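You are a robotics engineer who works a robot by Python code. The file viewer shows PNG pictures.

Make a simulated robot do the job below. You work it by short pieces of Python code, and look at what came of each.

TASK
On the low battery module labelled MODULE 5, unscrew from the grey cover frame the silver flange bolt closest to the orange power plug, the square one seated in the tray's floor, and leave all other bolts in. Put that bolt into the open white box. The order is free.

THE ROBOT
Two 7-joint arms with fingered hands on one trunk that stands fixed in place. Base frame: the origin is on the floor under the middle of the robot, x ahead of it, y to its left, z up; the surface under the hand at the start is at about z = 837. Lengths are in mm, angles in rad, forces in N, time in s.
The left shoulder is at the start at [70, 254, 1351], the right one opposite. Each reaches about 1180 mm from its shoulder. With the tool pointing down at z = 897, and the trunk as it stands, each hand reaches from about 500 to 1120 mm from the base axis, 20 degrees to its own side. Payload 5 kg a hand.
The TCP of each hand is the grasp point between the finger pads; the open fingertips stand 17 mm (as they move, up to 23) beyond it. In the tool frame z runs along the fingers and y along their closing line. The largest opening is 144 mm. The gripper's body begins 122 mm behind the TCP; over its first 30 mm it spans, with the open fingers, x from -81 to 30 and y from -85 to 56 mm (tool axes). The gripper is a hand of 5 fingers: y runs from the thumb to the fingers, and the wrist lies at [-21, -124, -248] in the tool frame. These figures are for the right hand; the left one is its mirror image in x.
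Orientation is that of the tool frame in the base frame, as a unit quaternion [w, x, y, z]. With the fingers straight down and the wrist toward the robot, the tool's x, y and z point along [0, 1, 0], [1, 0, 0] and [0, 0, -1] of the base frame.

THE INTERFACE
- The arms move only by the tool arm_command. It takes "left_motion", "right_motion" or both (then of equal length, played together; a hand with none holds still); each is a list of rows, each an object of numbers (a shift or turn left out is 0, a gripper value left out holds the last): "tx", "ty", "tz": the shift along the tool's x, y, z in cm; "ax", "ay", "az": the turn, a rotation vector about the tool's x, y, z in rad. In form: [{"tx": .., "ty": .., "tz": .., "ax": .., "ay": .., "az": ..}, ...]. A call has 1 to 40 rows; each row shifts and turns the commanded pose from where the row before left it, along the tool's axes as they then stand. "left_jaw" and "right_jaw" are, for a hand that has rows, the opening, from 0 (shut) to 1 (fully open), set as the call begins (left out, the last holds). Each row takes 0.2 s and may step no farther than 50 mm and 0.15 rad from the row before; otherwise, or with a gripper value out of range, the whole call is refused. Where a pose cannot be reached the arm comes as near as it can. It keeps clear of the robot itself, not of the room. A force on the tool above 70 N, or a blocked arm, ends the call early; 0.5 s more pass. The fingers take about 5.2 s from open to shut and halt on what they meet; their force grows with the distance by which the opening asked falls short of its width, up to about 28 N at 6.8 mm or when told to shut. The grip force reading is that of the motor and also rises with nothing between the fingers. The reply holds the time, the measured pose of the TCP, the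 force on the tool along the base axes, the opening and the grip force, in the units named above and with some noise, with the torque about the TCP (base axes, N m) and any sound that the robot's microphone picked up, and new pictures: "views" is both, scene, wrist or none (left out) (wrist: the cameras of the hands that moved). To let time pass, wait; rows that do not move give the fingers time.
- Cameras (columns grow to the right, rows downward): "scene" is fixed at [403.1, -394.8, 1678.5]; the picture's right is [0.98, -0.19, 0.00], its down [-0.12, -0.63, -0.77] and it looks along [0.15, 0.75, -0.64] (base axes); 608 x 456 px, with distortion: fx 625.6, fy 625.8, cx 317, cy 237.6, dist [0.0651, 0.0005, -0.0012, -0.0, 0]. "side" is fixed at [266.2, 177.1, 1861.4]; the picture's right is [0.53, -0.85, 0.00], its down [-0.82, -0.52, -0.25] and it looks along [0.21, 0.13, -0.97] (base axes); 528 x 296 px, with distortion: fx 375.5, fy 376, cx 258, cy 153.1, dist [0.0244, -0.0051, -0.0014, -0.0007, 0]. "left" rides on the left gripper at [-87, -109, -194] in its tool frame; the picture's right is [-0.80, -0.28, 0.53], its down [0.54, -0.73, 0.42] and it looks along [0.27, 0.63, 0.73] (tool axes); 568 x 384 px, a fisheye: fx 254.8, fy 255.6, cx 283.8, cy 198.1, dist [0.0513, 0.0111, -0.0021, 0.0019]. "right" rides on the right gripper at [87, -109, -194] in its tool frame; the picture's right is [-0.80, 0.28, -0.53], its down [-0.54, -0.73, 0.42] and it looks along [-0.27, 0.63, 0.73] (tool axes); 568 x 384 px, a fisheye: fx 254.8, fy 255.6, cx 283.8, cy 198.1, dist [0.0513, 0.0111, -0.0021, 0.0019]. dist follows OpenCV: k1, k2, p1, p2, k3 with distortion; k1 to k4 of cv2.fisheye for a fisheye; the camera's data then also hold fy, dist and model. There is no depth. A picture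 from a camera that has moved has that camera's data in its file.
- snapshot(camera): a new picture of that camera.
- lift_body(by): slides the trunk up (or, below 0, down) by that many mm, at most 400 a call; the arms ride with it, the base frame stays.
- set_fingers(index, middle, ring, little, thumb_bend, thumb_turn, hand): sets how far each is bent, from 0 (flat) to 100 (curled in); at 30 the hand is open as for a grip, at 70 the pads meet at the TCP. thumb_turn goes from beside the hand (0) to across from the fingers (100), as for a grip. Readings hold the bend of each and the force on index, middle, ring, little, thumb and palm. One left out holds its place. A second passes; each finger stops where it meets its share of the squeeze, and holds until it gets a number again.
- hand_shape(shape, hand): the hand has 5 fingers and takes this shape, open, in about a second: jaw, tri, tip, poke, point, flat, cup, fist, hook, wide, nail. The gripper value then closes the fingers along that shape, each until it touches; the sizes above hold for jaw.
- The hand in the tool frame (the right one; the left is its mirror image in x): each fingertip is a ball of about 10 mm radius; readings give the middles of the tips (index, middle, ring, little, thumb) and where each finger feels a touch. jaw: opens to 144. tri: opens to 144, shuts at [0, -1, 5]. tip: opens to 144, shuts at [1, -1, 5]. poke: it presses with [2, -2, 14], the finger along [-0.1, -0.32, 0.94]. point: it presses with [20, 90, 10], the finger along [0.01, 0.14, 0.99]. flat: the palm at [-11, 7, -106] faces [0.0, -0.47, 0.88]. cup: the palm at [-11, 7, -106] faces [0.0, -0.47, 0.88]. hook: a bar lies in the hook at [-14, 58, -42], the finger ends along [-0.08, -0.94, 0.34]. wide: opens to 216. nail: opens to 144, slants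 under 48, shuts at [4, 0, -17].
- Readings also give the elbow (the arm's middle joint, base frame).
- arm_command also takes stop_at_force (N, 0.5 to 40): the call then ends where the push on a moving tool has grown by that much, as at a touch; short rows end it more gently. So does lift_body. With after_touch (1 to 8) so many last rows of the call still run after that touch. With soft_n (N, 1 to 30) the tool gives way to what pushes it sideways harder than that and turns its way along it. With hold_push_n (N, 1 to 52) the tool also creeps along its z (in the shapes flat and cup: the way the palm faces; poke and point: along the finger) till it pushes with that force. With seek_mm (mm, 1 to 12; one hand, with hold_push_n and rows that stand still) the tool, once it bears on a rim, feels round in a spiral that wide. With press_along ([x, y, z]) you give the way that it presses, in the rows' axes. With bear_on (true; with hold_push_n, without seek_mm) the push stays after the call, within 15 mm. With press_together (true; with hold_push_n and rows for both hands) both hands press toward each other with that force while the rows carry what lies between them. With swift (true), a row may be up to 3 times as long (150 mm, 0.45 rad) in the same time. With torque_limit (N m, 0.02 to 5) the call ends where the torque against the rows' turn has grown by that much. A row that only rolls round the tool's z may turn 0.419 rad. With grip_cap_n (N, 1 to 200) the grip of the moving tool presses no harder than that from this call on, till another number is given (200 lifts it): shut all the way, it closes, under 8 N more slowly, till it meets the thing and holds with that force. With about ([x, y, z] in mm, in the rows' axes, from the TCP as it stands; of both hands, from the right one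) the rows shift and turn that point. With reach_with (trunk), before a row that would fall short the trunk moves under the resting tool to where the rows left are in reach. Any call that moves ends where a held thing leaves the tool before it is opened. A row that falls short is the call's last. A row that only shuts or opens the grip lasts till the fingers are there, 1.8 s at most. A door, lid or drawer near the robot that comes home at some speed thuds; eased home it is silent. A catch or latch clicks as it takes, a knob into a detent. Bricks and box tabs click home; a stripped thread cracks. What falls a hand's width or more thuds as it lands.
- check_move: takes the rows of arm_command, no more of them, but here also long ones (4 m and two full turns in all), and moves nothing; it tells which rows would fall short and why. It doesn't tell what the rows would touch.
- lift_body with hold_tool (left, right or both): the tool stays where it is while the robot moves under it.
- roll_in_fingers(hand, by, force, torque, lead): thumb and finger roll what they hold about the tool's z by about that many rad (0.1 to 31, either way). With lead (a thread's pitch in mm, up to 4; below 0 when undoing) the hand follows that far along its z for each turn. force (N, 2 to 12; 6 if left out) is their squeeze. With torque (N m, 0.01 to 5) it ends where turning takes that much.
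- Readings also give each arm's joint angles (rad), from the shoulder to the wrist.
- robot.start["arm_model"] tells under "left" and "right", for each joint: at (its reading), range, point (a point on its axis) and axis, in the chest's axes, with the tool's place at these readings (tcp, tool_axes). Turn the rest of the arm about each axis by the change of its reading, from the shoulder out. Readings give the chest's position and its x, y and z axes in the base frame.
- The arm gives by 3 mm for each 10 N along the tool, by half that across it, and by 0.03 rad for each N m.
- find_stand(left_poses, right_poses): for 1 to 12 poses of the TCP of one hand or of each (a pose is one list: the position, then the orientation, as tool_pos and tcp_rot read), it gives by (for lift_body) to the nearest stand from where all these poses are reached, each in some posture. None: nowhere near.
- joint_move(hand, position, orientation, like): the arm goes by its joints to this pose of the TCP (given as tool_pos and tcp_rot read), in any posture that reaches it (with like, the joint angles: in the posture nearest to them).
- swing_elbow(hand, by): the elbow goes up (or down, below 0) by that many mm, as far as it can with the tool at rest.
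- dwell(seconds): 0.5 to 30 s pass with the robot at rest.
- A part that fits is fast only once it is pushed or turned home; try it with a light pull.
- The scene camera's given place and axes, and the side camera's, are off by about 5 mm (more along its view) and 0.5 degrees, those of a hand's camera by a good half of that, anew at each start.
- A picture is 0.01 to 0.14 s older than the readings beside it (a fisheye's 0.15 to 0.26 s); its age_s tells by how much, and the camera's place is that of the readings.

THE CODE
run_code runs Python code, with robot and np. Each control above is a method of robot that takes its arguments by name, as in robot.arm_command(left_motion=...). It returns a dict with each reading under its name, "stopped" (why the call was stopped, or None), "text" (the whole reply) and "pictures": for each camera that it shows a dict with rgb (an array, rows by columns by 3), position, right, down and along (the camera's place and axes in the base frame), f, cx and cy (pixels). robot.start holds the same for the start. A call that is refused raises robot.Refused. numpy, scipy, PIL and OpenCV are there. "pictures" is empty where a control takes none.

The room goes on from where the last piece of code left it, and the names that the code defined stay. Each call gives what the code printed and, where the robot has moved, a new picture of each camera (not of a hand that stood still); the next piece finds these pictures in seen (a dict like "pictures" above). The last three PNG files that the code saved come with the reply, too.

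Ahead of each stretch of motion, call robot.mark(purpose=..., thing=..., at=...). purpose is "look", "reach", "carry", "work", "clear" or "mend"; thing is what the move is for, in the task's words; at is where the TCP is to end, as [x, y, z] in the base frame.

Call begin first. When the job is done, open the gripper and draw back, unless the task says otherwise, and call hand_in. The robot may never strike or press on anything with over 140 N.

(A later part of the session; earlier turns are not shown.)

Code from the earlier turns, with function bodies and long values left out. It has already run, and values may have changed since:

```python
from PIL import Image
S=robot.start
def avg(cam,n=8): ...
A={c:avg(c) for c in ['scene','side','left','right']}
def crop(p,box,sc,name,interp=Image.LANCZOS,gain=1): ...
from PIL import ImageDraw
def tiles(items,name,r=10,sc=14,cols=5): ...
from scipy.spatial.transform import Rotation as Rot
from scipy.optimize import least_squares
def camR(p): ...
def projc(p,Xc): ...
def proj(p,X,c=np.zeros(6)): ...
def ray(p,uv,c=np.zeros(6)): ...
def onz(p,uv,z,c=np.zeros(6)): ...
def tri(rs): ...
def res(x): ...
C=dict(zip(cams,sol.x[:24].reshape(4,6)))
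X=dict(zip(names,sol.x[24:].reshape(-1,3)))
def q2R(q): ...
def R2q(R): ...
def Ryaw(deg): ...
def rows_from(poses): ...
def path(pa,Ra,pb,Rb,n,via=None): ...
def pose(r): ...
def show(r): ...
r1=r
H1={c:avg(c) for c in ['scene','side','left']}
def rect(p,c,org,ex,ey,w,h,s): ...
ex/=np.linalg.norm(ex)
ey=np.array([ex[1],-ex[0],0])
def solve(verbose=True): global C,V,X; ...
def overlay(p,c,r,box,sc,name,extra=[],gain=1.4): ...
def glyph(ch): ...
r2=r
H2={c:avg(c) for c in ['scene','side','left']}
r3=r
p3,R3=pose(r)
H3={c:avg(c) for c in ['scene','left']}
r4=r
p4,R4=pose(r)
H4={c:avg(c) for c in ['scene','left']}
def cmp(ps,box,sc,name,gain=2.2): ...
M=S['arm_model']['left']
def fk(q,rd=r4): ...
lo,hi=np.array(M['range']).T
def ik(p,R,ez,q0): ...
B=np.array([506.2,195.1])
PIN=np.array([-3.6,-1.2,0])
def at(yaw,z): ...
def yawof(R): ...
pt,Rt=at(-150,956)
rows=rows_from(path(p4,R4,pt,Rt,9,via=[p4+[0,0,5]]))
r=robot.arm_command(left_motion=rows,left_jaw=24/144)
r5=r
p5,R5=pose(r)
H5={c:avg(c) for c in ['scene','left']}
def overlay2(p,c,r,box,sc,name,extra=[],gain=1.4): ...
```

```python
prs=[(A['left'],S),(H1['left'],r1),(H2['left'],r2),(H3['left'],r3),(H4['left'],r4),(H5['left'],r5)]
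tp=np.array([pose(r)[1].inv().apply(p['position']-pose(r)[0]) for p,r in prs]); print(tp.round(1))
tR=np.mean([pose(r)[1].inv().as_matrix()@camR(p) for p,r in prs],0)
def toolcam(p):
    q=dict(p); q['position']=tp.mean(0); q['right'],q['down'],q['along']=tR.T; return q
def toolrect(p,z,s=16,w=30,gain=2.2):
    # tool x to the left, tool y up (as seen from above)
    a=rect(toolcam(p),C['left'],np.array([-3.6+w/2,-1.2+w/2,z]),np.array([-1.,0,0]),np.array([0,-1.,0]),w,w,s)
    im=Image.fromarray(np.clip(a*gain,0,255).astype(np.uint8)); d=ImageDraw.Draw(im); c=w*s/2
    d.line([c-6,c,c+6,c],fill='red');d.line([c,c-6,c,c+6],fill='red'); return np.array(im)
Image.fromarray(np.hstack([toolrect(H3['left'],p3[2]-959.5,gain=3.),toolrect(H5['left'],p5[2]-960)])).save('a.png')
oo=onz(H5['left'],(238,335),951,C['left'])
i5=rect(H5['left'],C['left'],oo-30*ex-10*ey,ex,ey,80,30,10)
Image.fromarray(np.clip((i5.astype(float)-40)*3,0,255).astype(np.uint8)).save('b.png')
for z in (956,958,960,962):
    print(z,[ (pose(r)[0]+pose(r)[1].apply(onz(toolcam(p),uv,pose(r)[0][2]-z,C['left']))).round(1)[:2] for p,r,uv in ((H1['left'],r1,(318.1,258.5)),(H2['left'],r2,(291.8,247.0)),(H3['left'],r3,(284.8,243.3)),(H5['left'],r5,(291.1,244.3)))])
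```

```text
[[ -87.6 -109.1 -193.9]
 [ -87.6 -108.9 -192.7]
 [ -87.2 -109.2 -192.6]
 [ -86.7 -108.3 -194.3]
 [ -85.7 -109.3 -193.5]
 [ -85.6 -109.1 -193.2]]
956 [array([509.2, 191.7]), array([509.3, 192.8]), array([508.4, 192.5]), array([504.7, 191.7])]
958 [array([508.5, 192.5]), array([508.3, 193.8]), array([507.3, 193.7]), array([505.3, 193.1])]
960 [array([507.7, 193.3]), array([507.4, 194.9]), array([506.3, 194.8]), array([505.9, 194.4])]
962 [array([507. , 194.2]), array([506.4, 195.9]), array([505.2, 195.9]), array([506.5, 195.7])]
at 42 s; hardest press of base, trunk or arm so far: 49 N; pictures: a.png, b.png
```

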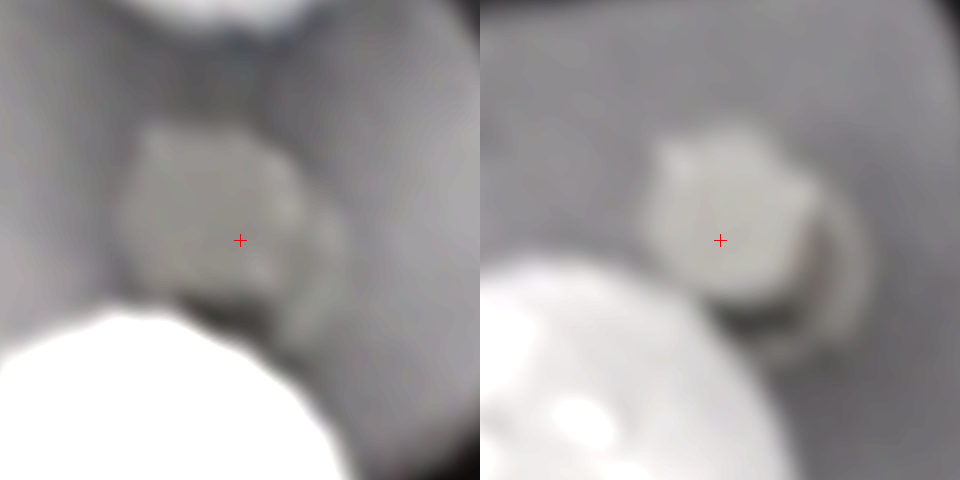

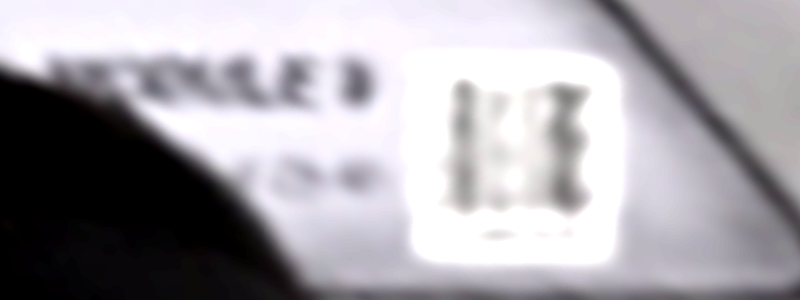

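```python
B=np.array([506.1,194.7])
pt,Rt=at(-135,948.3)
robot.mark(purpose='reach',thing='silver flange bolt closest to the orange power plug',at=[float(v) for v in pt])
r=robot.arm_command(left_motion=rows_from(path(p5,R5,pt,Rt,5)),left_jaw=16/144,stop_at_force=4); show(r); print(pt,yawof(pose(r)[1]))
r6=r
H6={'left':avg('left')}
r=robot.arm_command(left_motion=[{}]*3,left_jaw=0,grip_cap_n=10); show(r)
r7=r
H7={'left':avg('left')}
Image.fromarray(np.hstack([toolrect(H6['left'],pose(r6)[0][2]-960),toolrect(H7['left'],pose(r7)[0][2]-960)])).save('a.png')
```

```text
time_s: 44.0
left_tool_pos: [509.3, 190.2, 949.0]
left_tcp_rot: [0.002, 0.924, -0.383, -0.002]
left_ft_force: [0.2, -0.5, -0.6]
left_wrist_torque: [0.04, 0.01, 0.04]
left_opening: 14.6
left_finger_force: 0.0
left_shape: nail
left_bend: [73.0, 93.0, 95.0, 96.0, 51.0, 100.0]
left_finger forces: [0.1, 0.0, 0.0, 0.1, 0.1, 0.0]
left_fingertips: [[-4.4, 17.9, -15.8], [11.7, -5.6, -67.9], [35.6, -10.0, -77.7], [52.0, -11.6, -88.5], [-3.1, -19.0, -17.1]]
left_joint angles: [0.932, 0.897, -1.11, 1.972, 1.829, -1.532, -1.372]
left_elbow: [335.6, 600.5, 1175.2]
left joints allow a turn about the tool's z of: [2.269, -2.793]
chest position: [8.0, 1.6, 1348.9]
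hardest press of base, trunk or arm so far: 49 N
[507.79705627 191.30588745 948.3       ] -135.02790149220382
time_s: 45.9
left_tool_pos: [507.8, 190.8, 948.3]
left_tcp_rot: [0.002, 0.924, -0.383, -0.002]
left_ft_force: [0.6, 0.3, 2.3]
left_mean force: [-0.11, -0.28, 0.5]
left_wrist_torque: [-0.03, 0.02, -0.01]
left_opening: 3.7
left_finger_force: 10.0
left_shape: nail
left_bend: [74.0, 100.0, 100.0, 100.0, 54.0, 100.0]
left_finger forces: [8.7, 0.1, 0.0, 0.1, 8.9, 0.0]
left_fingertips: [[-4.8, 11.7, -14.9], [12.0, -4.8, -81.5], [34.4, -9.0, -89.9], [51.6, -9.1, -97.7], [-3.0, -14.0, -18.2]]
left_touch: [[-2.8, 5.1, -6.7], -, -, -, [-3.6, -6.0, -10.9]]
left_joint angles: [0.934, 0.897, -1.11, 1.974, 1.831, -1.532, -1.372]
left_elbow: [335.6, 600.5, 1175.2]
left joints allow a turn about the tool's z of: [2.269, -2.793]
chest position: [7.8, 1.6, 1349.0]
hardest press of base, trunk or arm so far: 49 N
at 46 s; hardest press of base, trunk or arm so far: 49 N; pictures: scene, left, side, a.png
```

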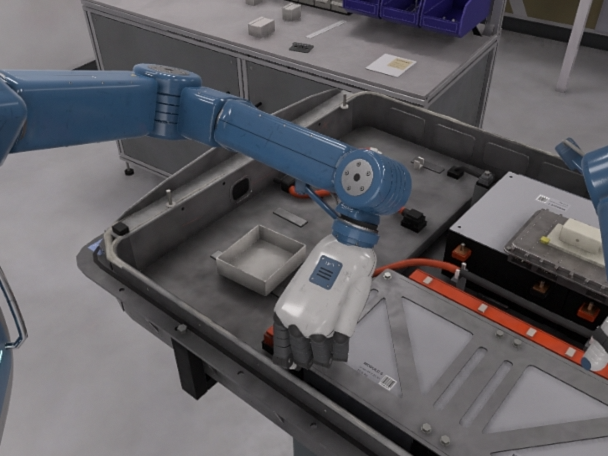

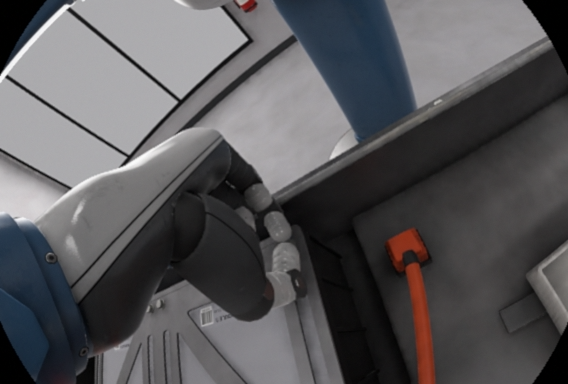

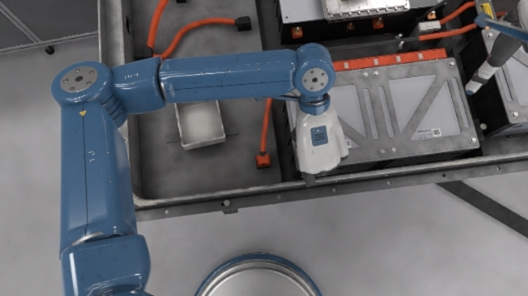

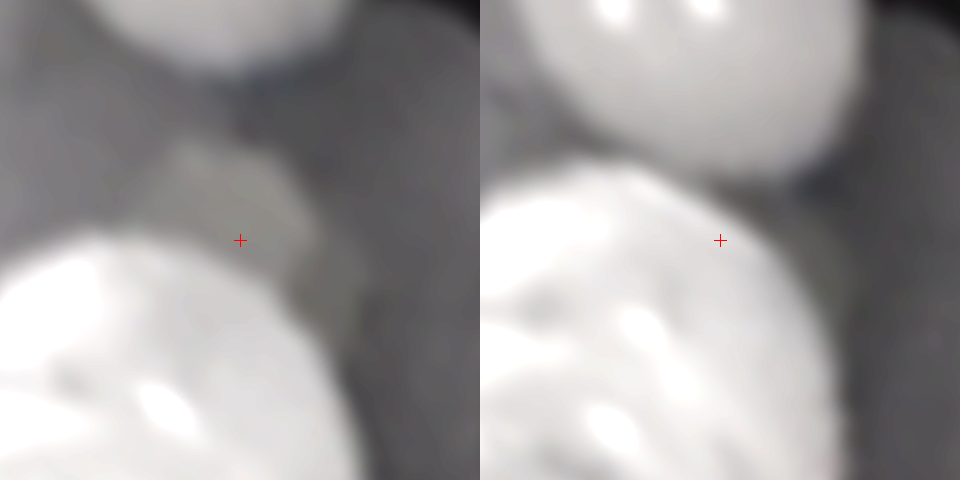

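```python
AB=[-3.0,-0.6,-9]
def turn_rows(deg,dz,n,dx=0,dy=0):
    w=np.ones(n); w[0]=w[-1]=.5; w/=w.sum()
    return [dict(az=float(-np.radians(deg)*k),tz=float(-dz*k/10)) for k in w]
def brief(r,tag=''):
    p,R=pose(r)
    print(tag,'t',r['time_s'],'axis',(p+R.apply(AB)).round(1)[:2],'z',p[2],'yaw',round(yawof(R),1),'F',r.get('left_mean force',r['left_ft_force']),'T',r['left_wrist_torque'],'op',r['left_opening'],'ff',r['left_finger forces'][0],r['left_finger forces'][4],'touch',r.get('left_touch'),'elb',r['left_elbow'],r['stopped'],[l for l in r['text'].split('\n') if 'leant' in l or 'sound' in l or 'heard' in l])
robot.mark(purpose='work',thing='silver flange bolt closest to the orange power plug',at=[508.,197.,949.])
r=robot.arm_command(left_motion=turn_rows(90,.25,9),about=AB,torque_limit=.6); show(r); brief(r)
r8=r
```

```text
time_s: 48.4
left_tool_pos: [509.8, 197.4, 949.3]
left_tcp_rot: [0.0, 0.923, 0.384, -0.001]
left_ft_force: [1.8, 3.4, 3.7]
left_wrist_torque: [-0.04, 0.04, -0.02]
left_opening: 3.5
left_finger_force: 9.6
left_shape: nail
left_bend: [74.0, 100.0, 100.0, 100.0, 54.0, 100.0]
left_finger forces: [8.3, 0.0, 0.0, 0.1, 9.1, 0.0]
left_fingertips: [[-5.7, 10.8, -16.1], [12.0, -2.9, -83.7], [34.8, -6.5, -93.4], [52.9, -6.7, -100.3], [-3.1, -13.3, -18.1]]
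left_touch: [[-2.8, 3.5, -9.4], -, -, -, [-4.0, -6.0, -10.2]]
left_joint angles: [0.672, 1.173, -1.004, 2.4, 0.906, -1.004, 0.41]
left_elbow: [215.6, 674.2, 1197.7]
left joints allow a turn about the tool's z of: [3.84, -1.222]
chest position: [6.4, 2.0, 1349.5]
hardest press of base, trunk or arm so far: 49 N
 t 48.4 axis [507.3 195.7] z 949.3 yaw -44.8 F [1.8, 3.4, 3.7] T [-0.04, 0.04, -0.02] op 3.5 ff 8.3 9.1 touch [[-2.8, 3.5, -9.4], None, None, None, [-4.0, -6.0, -10.2]] elb [215.6, 674.2, 1197.7] None []
at 48 s; hardest press of base, trunk or arm so far: 49 N; pictures: scene, left, side
```

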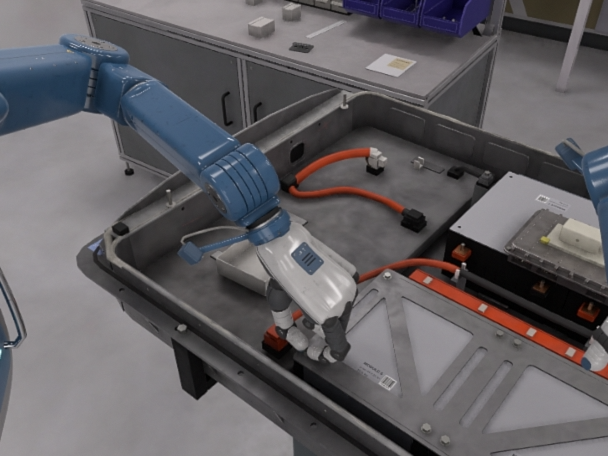

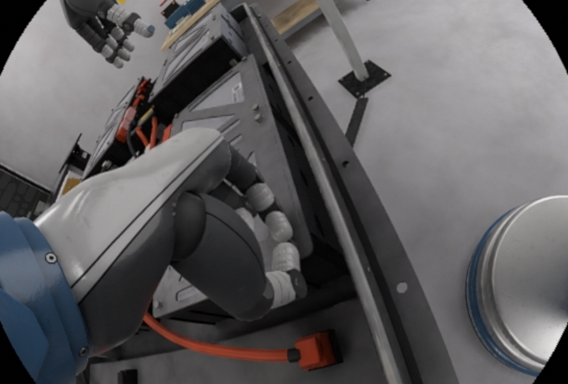

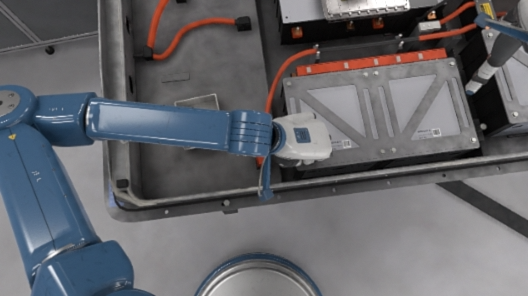

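```python
r=robot.arm_command(left_motion=[{}],left_jaw=15/144); brief(r,'open')
r9=r;H9={c:avg(c) for c in ['scene','left']}
rows=turn_rows(-120,0,9)
r=robot.arm_command(left_motion=rows,about=AB); brief(r,'back'); print(r['left_joint angles'])
r10=r;H10={c:avg(c) for c in ['left']}
Image.fromarray(np.hstack([toolrect(H9['left'],pose(r9)[0][2]-960.3),toolrect(H10['left'],pose(r10)[0][2]-960.3)])).save('a.png')
cmp([A['scene'],H9['scene']],(285,325,335,380),12,'b.png',1.5)
i5=rect(H10['left'],C['left'],oo-30*ex-10*ey,ex,ey,80,30,10)
i6=rect(H7['left'],C['left'],oo-30*ex-10*ey,ex,ey,80,30,10)
i7=rect(H6['left'],C['left'],oo-30*ex-10*ey,ex,ey,80,30,10)
Image.fromarray(np.clip((np.vstack([i5,i6,i7]).astype(float)-40)*2.3,0,255).astype(np.uint8)).save('c.png')
```

```text
open t 50.3 axis [507.2 195.5] z 949.4 yaw -45.0 F [0.39, 0.19, 0.39] T [-0.02, -0.02, 0.0] op 15.2 ff 0.0 0.0 touch None elb [211.0, 673.4, 1202.7] None []
back t 52.7 axis [506.6 192.6] z 946.8 yaw -164.8 F [0.7, 0.6, 0.3] T [0.02, -0.02, -0.02] op 15.6 ff 0.1 0.0 touch None elb [376.4, 558.8, 1171.2] None []
[1.007, 0.775, -1.187, 1.911, 1.827, -1.805, -1.728]
at 53 s; hardest press of base, trunk or arm so far: 49 N; pictures: scene, left, side, a.png, b.png, c.png
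```

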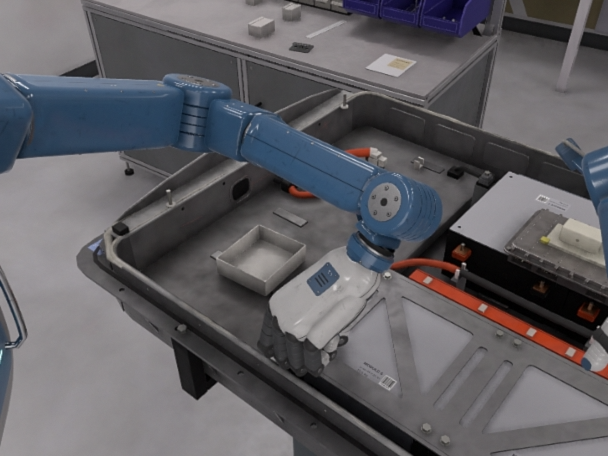

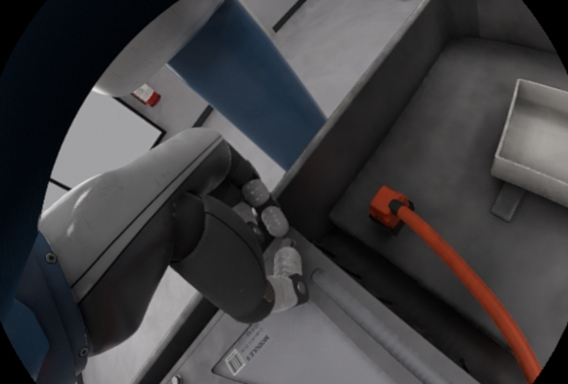

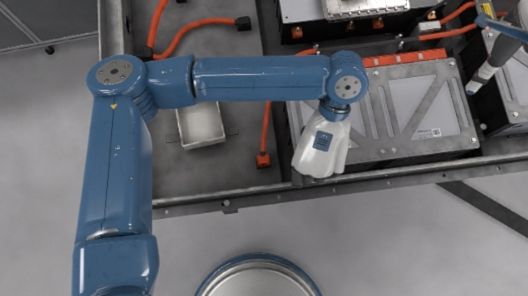

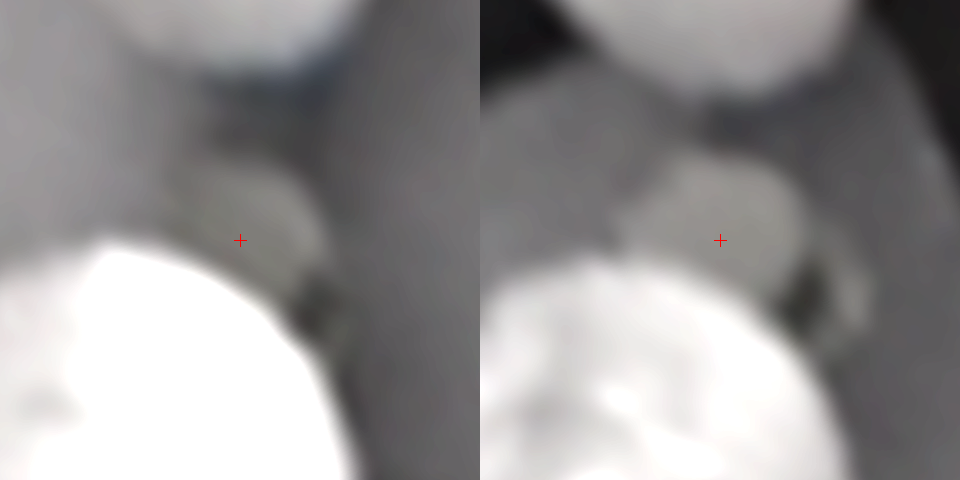

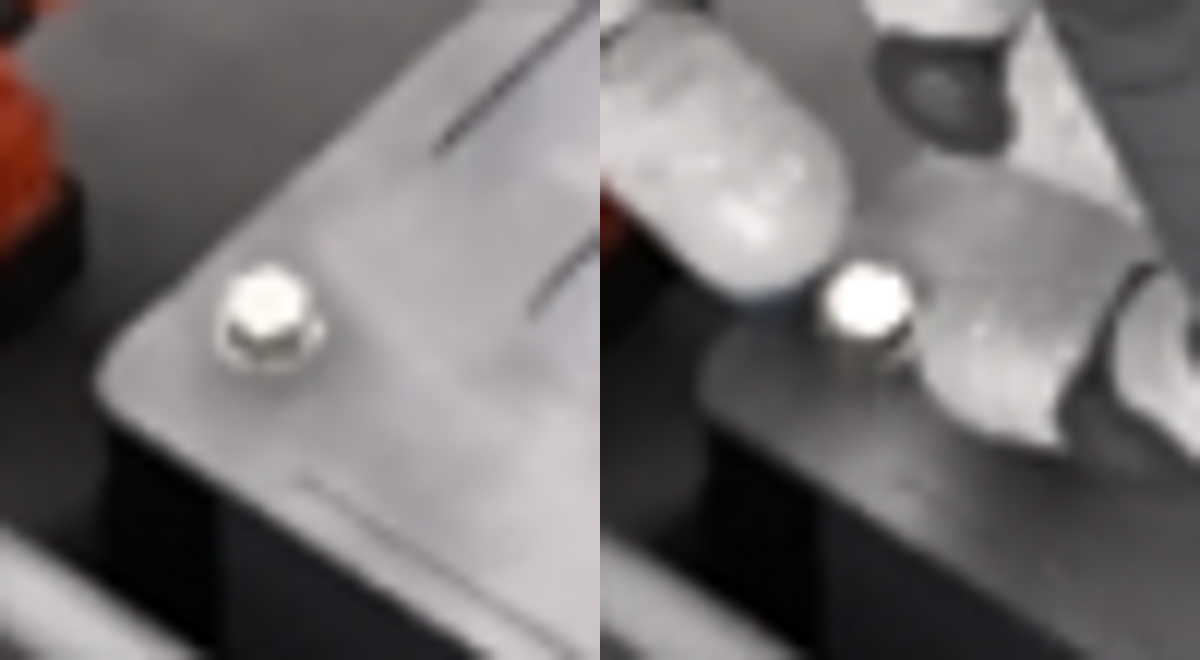

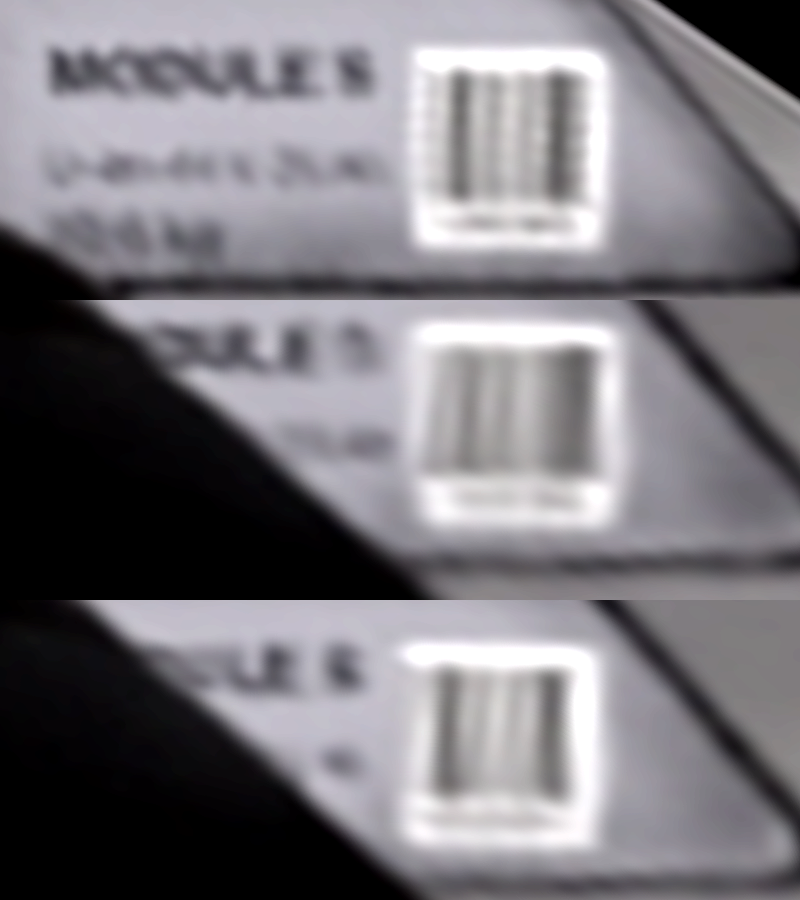

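```python
def grip_turn(pull=1.2,lead=.35,cap=10):
    r=robot.arm_command(left_motion=[{}],left_jaw=0,grip_cap_n=cap); brief(r,'shut')
    if r['stopped'] or min(r['left_finger forces'][0],r['left_finger forces'][4])<3: return r,False
    r=robot.arm_command(left_motion=turn_rows(120,lead,9)+[dict(tz=-pull/10),{},{}],about=AB,torque_limit=.6); brief(r,'turn')
    return r,not r['stopped']
r,ok=grip_turn(); r11=r
H11={c:avg(c) for c in ['scene','left']}
cmp([H9['scene'],H11['scene']],(285,325,335,380),12,'b.png',1.5)
```

```text
shut t 54.3 axis [506.5 192.5] z 947.0 yaw -164.7 F [-0.4, -0.5, 0.43] T [-0.02, 0.02, 0.0] op 5.9 ff 4.3 3.1 touch [[-3.6, 4.6, -7.8], None, None, None, [-4.4, -5.8, -12.5]] elb [379.3, 555.1, 1169.4] None []
turn t 56.8 axis [508.  196.5] z 949.2 yaw -44.6 F [2.33, 2.73, 1.77] T [-0.02, 0.03, -0.05] op 3.9 ff 7.4 7.6 touch [[-4.0, 5.4, -6.8], None, None, None, [-4.9, -6.1, -9.2]] elb [216.1, 674.3, 1199.6] None []
at 57 s; hardest press of base, trunk or arm so far: 49 N; pictures: scene, left, side, b.png
```

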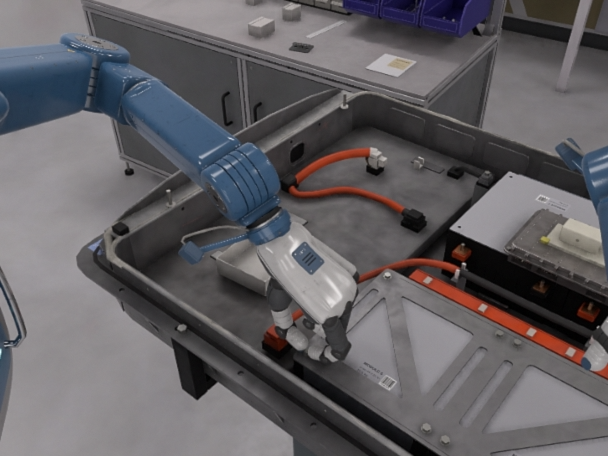

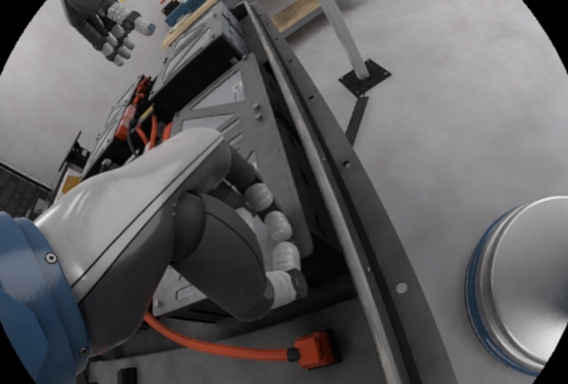

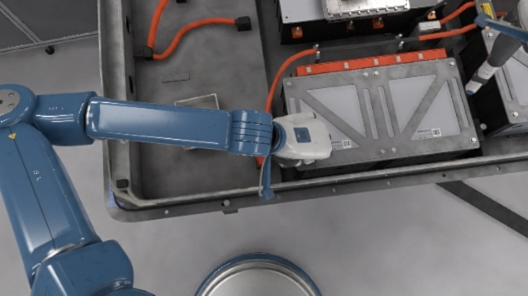

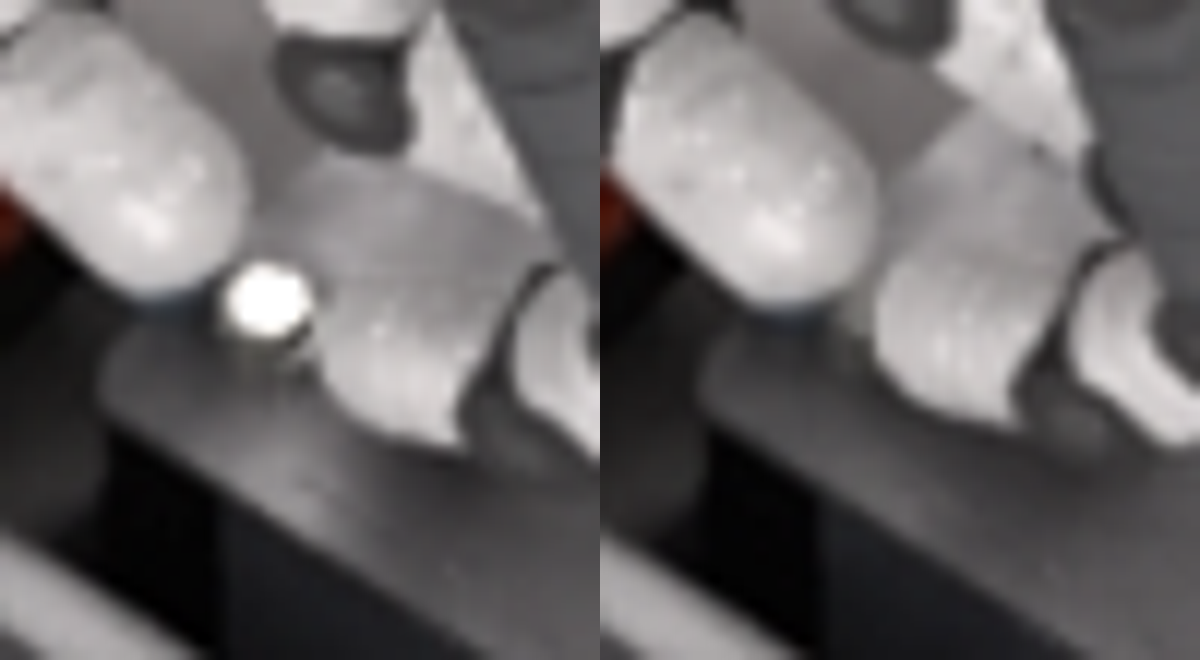

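```python
r=robot.arm_command(left_motion=[dict(tz=-.2),{},{}]); brief(r,'pull'); print(r['left_fingertips'])
r12=r
H12={c:avg(c) for c in ['scene']}
cmp([H11['scene'],H12['scene']],(285,325,335,380),12,'b.png',1.5)
```

```text
pull t 57.5 axis [508.6 194.5] z 949.9 yaw -44.6 F [2.06, 1.99, -0.43] T [0.0, 0.03, -0.02] op 3.3 ff 8.0 7.7 touch [[-1.8, 4.0, -8.0], None, None, None, [-2.1, -5.9, -7.9]] elb [216.1, 674.3, 1199.6] None []
[[-4.6, 10.5, -16.5], [12.3, -4.0, -83.5], [35.7, -6.1, -92.3], [53.0, -8.1, -100.2], [-3.3, -14.2, -17.5]]
at 58 s; hardest press of base, trunk or arm so far: 49 N; pictures: scene, side, b.png
```

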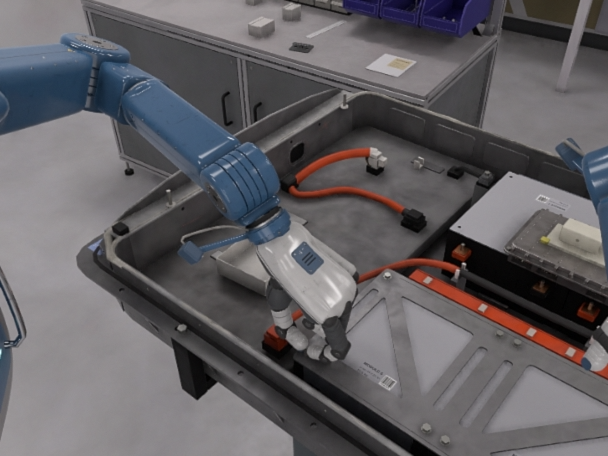

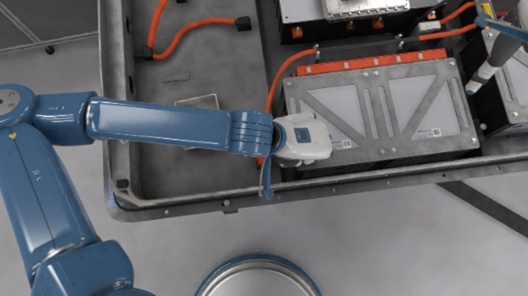

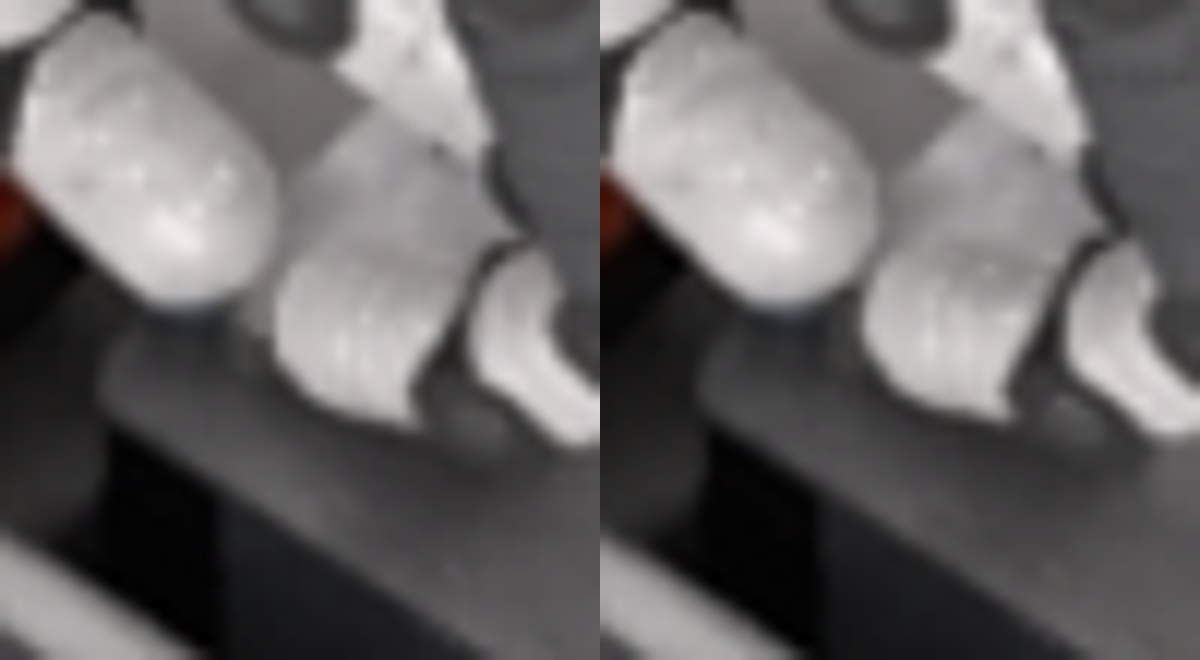

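```python
LOG=[A['scene'],H9['scene']]; TR=[]
def headpos(p):
    g=p['rgb'].astype(float).mean(2)[338:356,301:313]
    return g
def open_back(down):
    r=robot.arm_command(left_motion=[{}],left_jaw=15/144); brief(r,'open')
    LOG.append(avg('scene',4))
    r=robot.arm_command(left_motion=turn_rows(-120,-down,8),about=AB); brief(r,'back')
    TR.append((avg('left',4),r))
    return r
r=open_back(3.2)
assert not r['stopped'] and r['left_elbow'][2]>1130
r,ok=grip_turn(pull=3.2,lead=.35)
cmp(LOG,(292,332,322,362),14,'b.png',1.5)
Image.fromarray(np.hstack([toolrect(p,pose(q)[0][2]-960.6) for p,q in TR])).save('a.png')
```

```text
open t 59.1 axis [506.7 193. ] z 951.4 yaw -44.6 F [0.77, 0.35, -0.32] T [0.0, 0.01, 0.0] op 15.6 ff 0.0 0.0 touch None elb [220.3, 672.6, 1200.0] None []
back t 61.2 axis [507.7 191.8] z 947.9 yaw -164.7 F [-0.5, -0.6, -0.5] T [0.03, 0.0, -0.04] op 15.5 ff 0.2 0.1 touch None elb [379.7, 560.0, 1171.9] None []
shut t 62.5 axis [507.5 192. ] z 948.1 yaw -164.6 F [-1.06, -0.52, 0.71] T [-0.01, -0.04, 0.01] op 5.0 ff 8.5 6.8 touch [[-3.9, 5.3, -7.9], None, None, None, [-4.1, -5.1, -12.1]] elb [379.7, 557.8, 1172.6] None []
turn t 65.1 axis [506.8 195. ] z 950.8 yaw -44.5 F [1.69, 2.67, 0.32] T [0.0, 0.01, -0.01] op 3.2 ff 6.8 8.4 touch [[-1.9, 3.9, -7.8], None, None, None, [-2.9, -6.7, -9.1]] elb [219.6, 676.4, 1207.5] None []
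at 65 s; hardest press of base, trunk or arm so far: 49 N; pictures: scene, side, b.png, a.png
```

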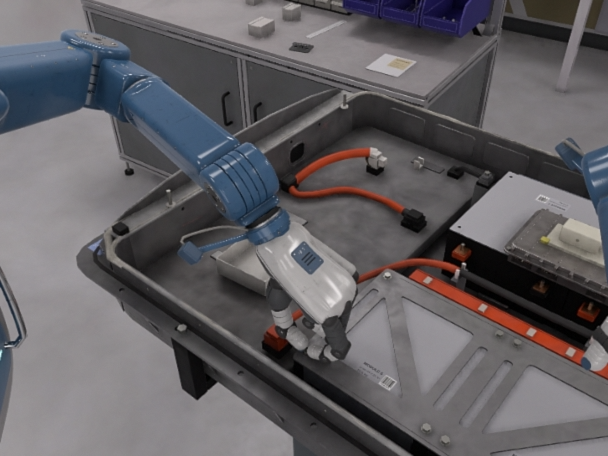

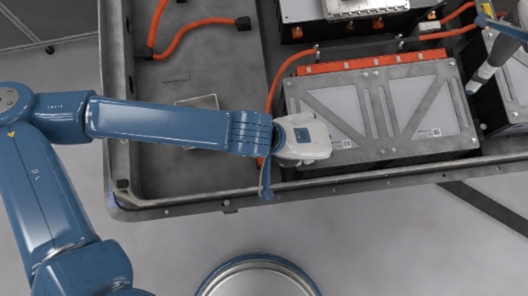

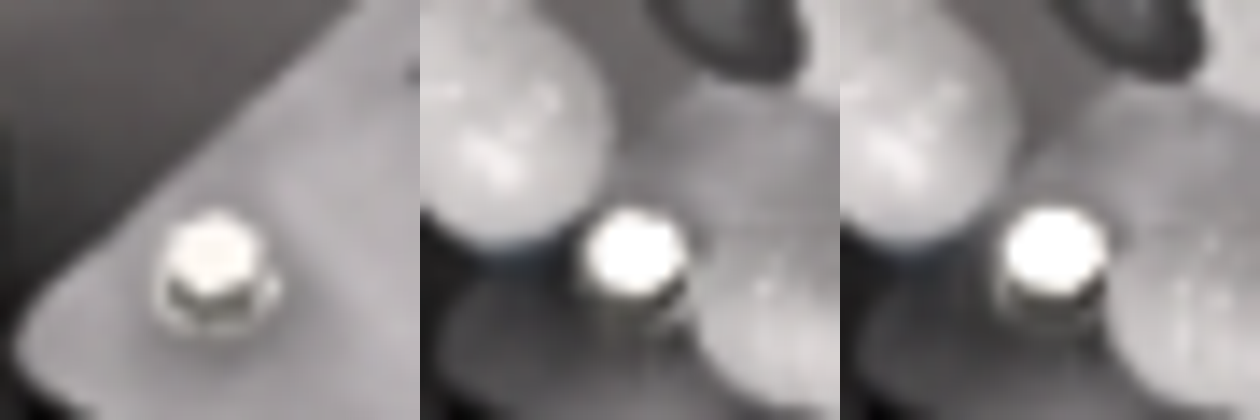

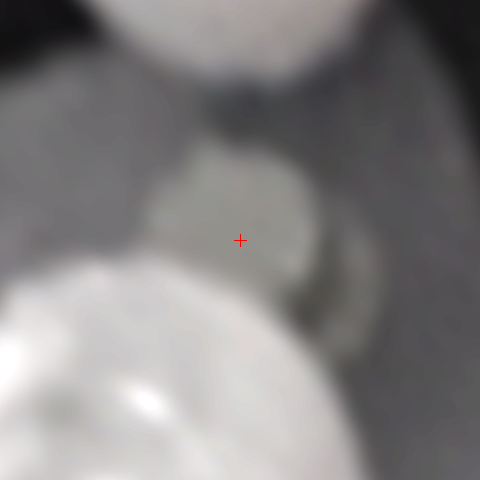

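```python
def held(r):
    F=r.get('left_mean force',r['left_ft_force']); return np.hypot(F[0]-.5,F[1]-.3)>1.2 or F[2]<-1.0
last=3.55+.3; nst=3
for i in range(3):
    r=open_back(last)
    if r['stopped'] or r['left_elbow'][2]<1130: break
    r,ok=grip_turn(pull=3.8,lead=.35); last=4.15; nst+=1
    if not ok or not held(r) or r['left_opening']<2: break
cmp(LOG[-4:],(292,332,322,362),12,'b.png',1.5)
Image.fromarray(np.hstack([toolrect(p,pose(q)[0][2]-961.2) for p,q in TR[-3:]])).save('a.png')
def headv(p):
    g=p['rgb'].astype(float).mean(2)[335:357,304:310].mean(1); 
    k=np.argmax(g[8:])+8; gg=-np.diff(g); j=k+np.argmax(gg[k:k+6]); w=np.clip(gg[j-1:j+2],0,None)
    return 335+j+.5+(w[2]-w[0])/w.sum()
print([round((headv(LOG[0])-headv(p))/.43,2) for p in LOG])
```

```text
open t 66.7 axis [506.2 192.8] z 950.3 yaw -44.7 F [0.22, 0.73, 0.13] T [-0.03, 0.02, -0.01] op 15.2 ff 0.1 0.0 touch None elb [216.1, 674.0, 1203.1] None []
back t 68.9 axis [506.4 194. ] z 948.0 yaw -164.9 F [0.5, 0.1, 0.0] T [0.01, -0.03, 0.05] op 15.5 ff 0.5 0.0 touch [[-9.0, 11.8, -4.8], None, None, None, None] elb [382.3, 559.4, 1177.7] None []
shut t 70.5 axis [506.7 194. ] z 948.0 yaw -164.6 F [-0.65, -0.35, 1.39] T [0.03, -0.01, 0.0] op 5.8 ff 8.7 8.0 touch [[-3.2, 4.6, -8.6], None, None, None, [-4.2, -7.2, -8.3]] elb [378.5, 558.3, 1173.6] None []
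turn t 73.4 axis [508.4 194.8] z 951.9 yaw -44.6 F [1.76, 3.08, -0.9] T [-0.05, 0.02, 0.01] op 2.9 ff 7.2 8.3 touch [[-1.7, 4.9, -8.0], None, None, None, [-3.2, -6.7, -7.2]] elb [219.3, 673.7, 1208.7] None []
open t 75.0 axis [506.7 193. ] z 951.5 yaw -44.6 F [0.2, 0.78, 0.27] T [-0.03, 0.02, -0.02] op 15.6 ff 0.0 0.0 touch None elb [220.1, 676.1, 1207.1] None []
back t 77.3 axis [507.2 192.8] z 948.6 yaw -164.6 F [-1.0, 0.5, 1.9] T [0.0, 0.01, 0.05] op 15.9 ff 1.9 0.0 touch [[-8.9, 12.3, -5.4], None, None, None, None] elb [382.1, 561.0, 1181.8] None []
shut t 78.6 axis [506.9 192.8] z 948.5 yaw -164.5 F [-0.31, -0.19, 0.89] T [-0.04, 0.01, -0.01] op 7.6 ff 2.2 1.4 touch [[-3.8, 3.8, -12.5], None, None, None, [-4.0, -6.1, -11.9]] elb [382.1, 561.0, 1181.8] None []
[np.float64(0.0), np.float64(-0.18), np.float64(0.51), np.float64(0.78), np.float64(0.94)]
at 79 s; hardest press of base, trunk or arm so far: 49 N; pictures: scene, left, side, b.png, a.png
```

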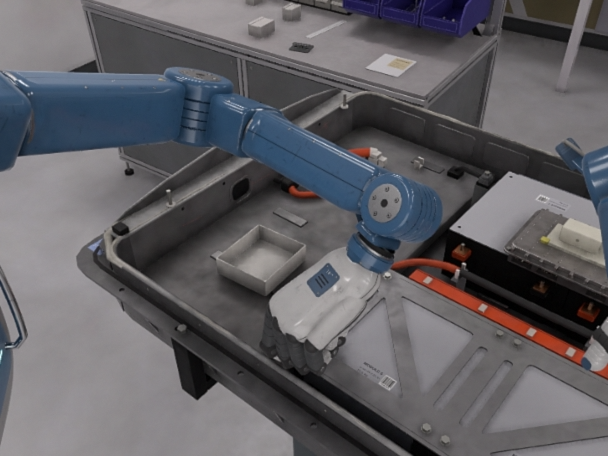

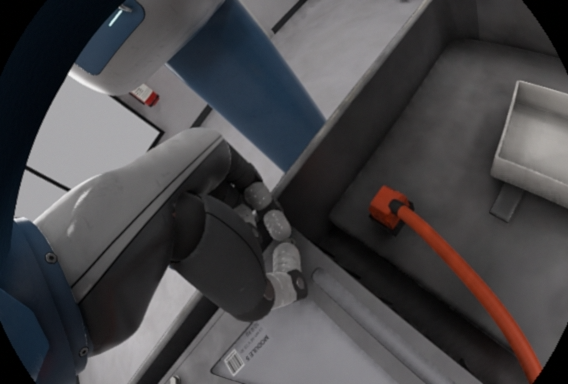

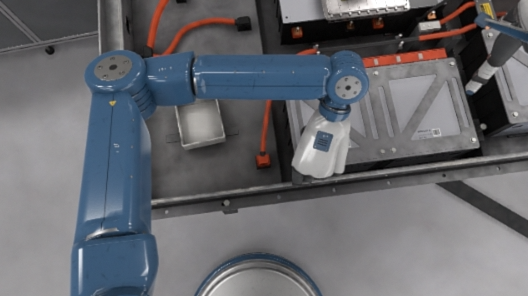

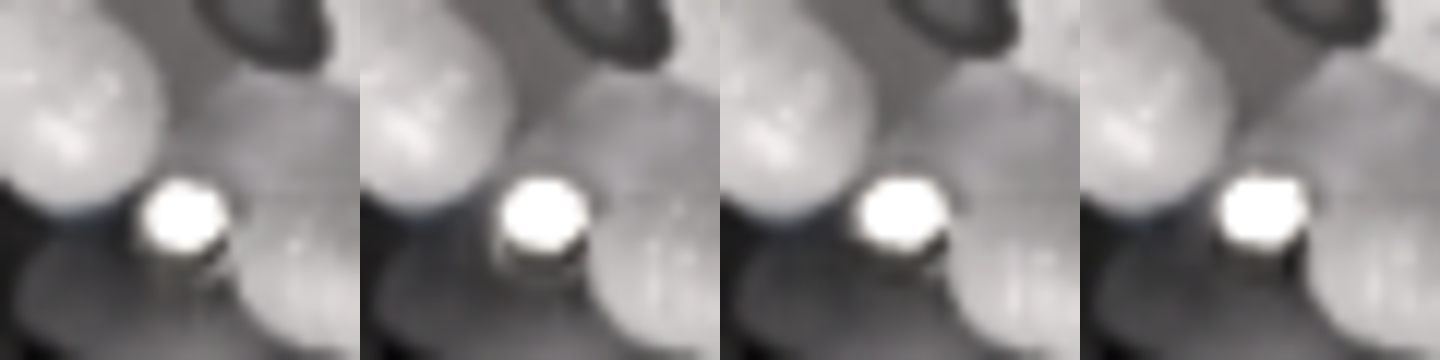

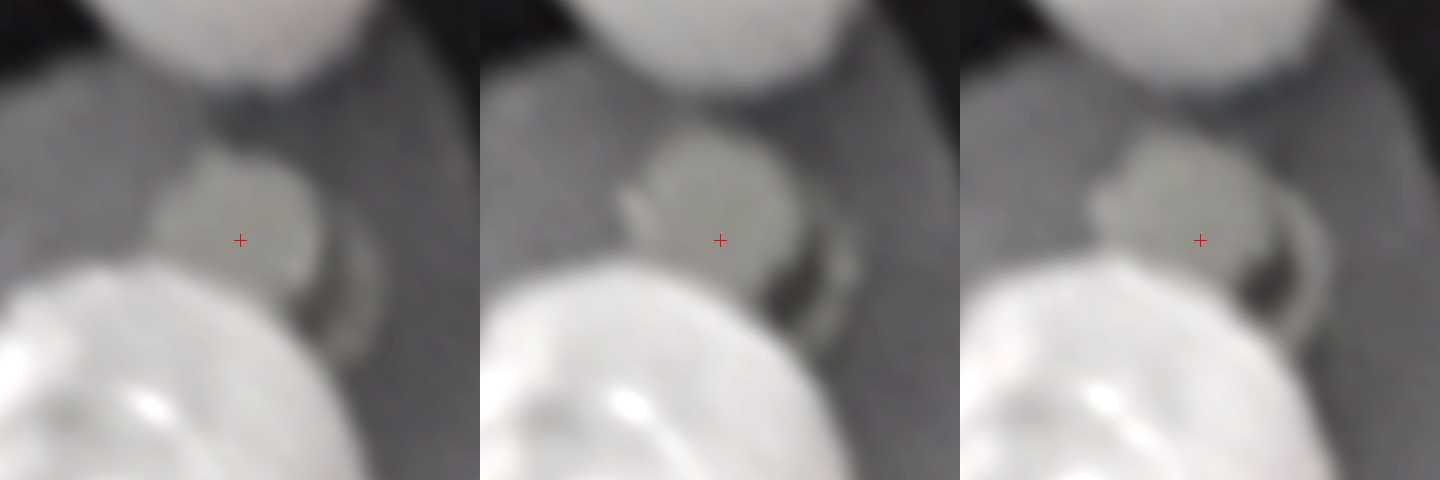

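```python
def turn(pull=3.8,lead=.35):
    r=robot.arm_command(left_motion=turn_rows(120,lead,9)+[dict(tz=-pull/10),{},{}],about=AB,torque_limit=.6); brief(r,'turn')
    return r
def shut(cap=11):
    r=robot.arm_command(left_motion=[{},{}],left_jaw=0,grip_cap_n=cap); brief(r,'shut'); return r
def strokes(n,rise):
    global r,nst
    for i in range(n):
        if r['stopped'] or not held(r) or r['left_opening']<2: print('pause'); break
        r=open_back(4.15-rise[i])
        if r['stopped'] or r['left_elbow'][2]<1130: break
        r=shut()
        if r['stopped'] or r['left_opening']<2: break
        r=turn(); nst+=1
def report():
    cmp(LOG[-4:],(292,330,322,360),12,'b.png',1.5)
    hs=[float(round((headv(LOG[0])-headv(p))/.43,2)) for p in LOG]; print(nst,hs)
    Image.fromarray(np.hstack([toolrect(p,pose(q)[0][2]-960.3-hs[-1]) for p,q in TR[-3:]])).save('a.png')
r=turn(); nst+=1
strokes(2,[.9,.1]); report()
```

```text
turn t 81.6 axis [506.9 194.2] z 948.5 yaw -44.7 F [1.33, 1.18, -4.95] T [-0.06, -0.01, 0.01] op 2.2 ff 8.2 13.4 touch [[-4.0, 5.1, -8.4], None, None, None, [-3.4, -7.2, -9.0]] elb [218.5, 675.3, 1214.4] None []
open t 84.0 axis [506.8 194.5] z 948.4 yaw -44.7 F [0.44, -0.09, -0.15] T [0.03, 0.01, -0.01] op 15.2 ff 0.0 0.0 touch None elb [221.0, 679.5, 1210.9] None []
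back t 86.2 axis [507.6 194.1] z 948.2 yaw -164.7 F [-0.4, -0.7, 1.4] T [-0.01, 0.0, 0.01] op 15.8 ff 0.3 0.0 touch [[-8.9, 11.4, -5.1], None, None, None, None] elb [381.1, 560.6, 1186.7] None []
shut t 87.8 axis [507.5 194.1] z 948.1 yaw -164.6 F [-0.72, -0.3, 0.64] T [-0.01, -0.01, 0.05] op 6.2 ff 4.7 2.9 touch [[-2.7, 5.2, -12.5], None, None, None, [-3.7, -6.2, -10.8]] elb [383.7, 562.5, 1186.6] None []
turn t 90.8 axis [506.9 194.8] z 948.8 yaw -44.4 F [1.65, 3.69, -4.96] T [0.0, 0.09, -0.01] op 3.0 ff 11.5 8.8 touch [[-1.5, 4.4, -9.7], None, None, None, [-2.2, -6.6, -7.6]] elb [221.8, 677.7, 1213.3] None []
open t 92.7 axis [506.9 194.2] z 948.9 yaw -44.4 F [-0.15, 0.89, -0.09] T [-0.04, -0.02, 0.01] op 16.0 ff 0.0 0.1 touch None elb [221.2, 678.7, 1213.9] None []
back t 94.9 axis [505.4 193.3] z 947.0 yaw -164.7 F [0.9, -0.1, 0.2] T [-0.06, 0.04, 0.0] op 15.2 ff 0.4 0.1 touch [[-9.7, 12.2, -5.8], None, None, None, None] elb [381.2, 559.2, 1185.5] None []
shut t 96.5 axis [505.6 193.1] z 947.2 yaw -164.7 F [-0.27, -0.5, 0.84] T [0.01, 0.02, 0.01] op 6.4 ff 4.4 3.4 touch [[-4.4, 5.6, -11.8], None, None, None, [-4.6, -6.4, -14.3]] elb [382.7, 561.5, 1184.6] None []
turn t 99.5 axis [507.5 195.2] z 949.4 yaw -44.8 F [0.54, 2.62, -4.63] T [-0.05, -0.01, -0.03] op 3.4 ff 7.8 9.3 touch [[-1.8, 5.2, -9.4], None, None, None, [-4.0, -6.0, -11.3]] elb [224.2, 677.8, 1218.3] None []
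8 [0.0, -0.18, 0.51, 0.78, 0.94, 1.25, 1.32]
at 99 s; hardest press of base, trunk or arm so far: 49 N; pictures: scene, left, side, b.png, a.png
```

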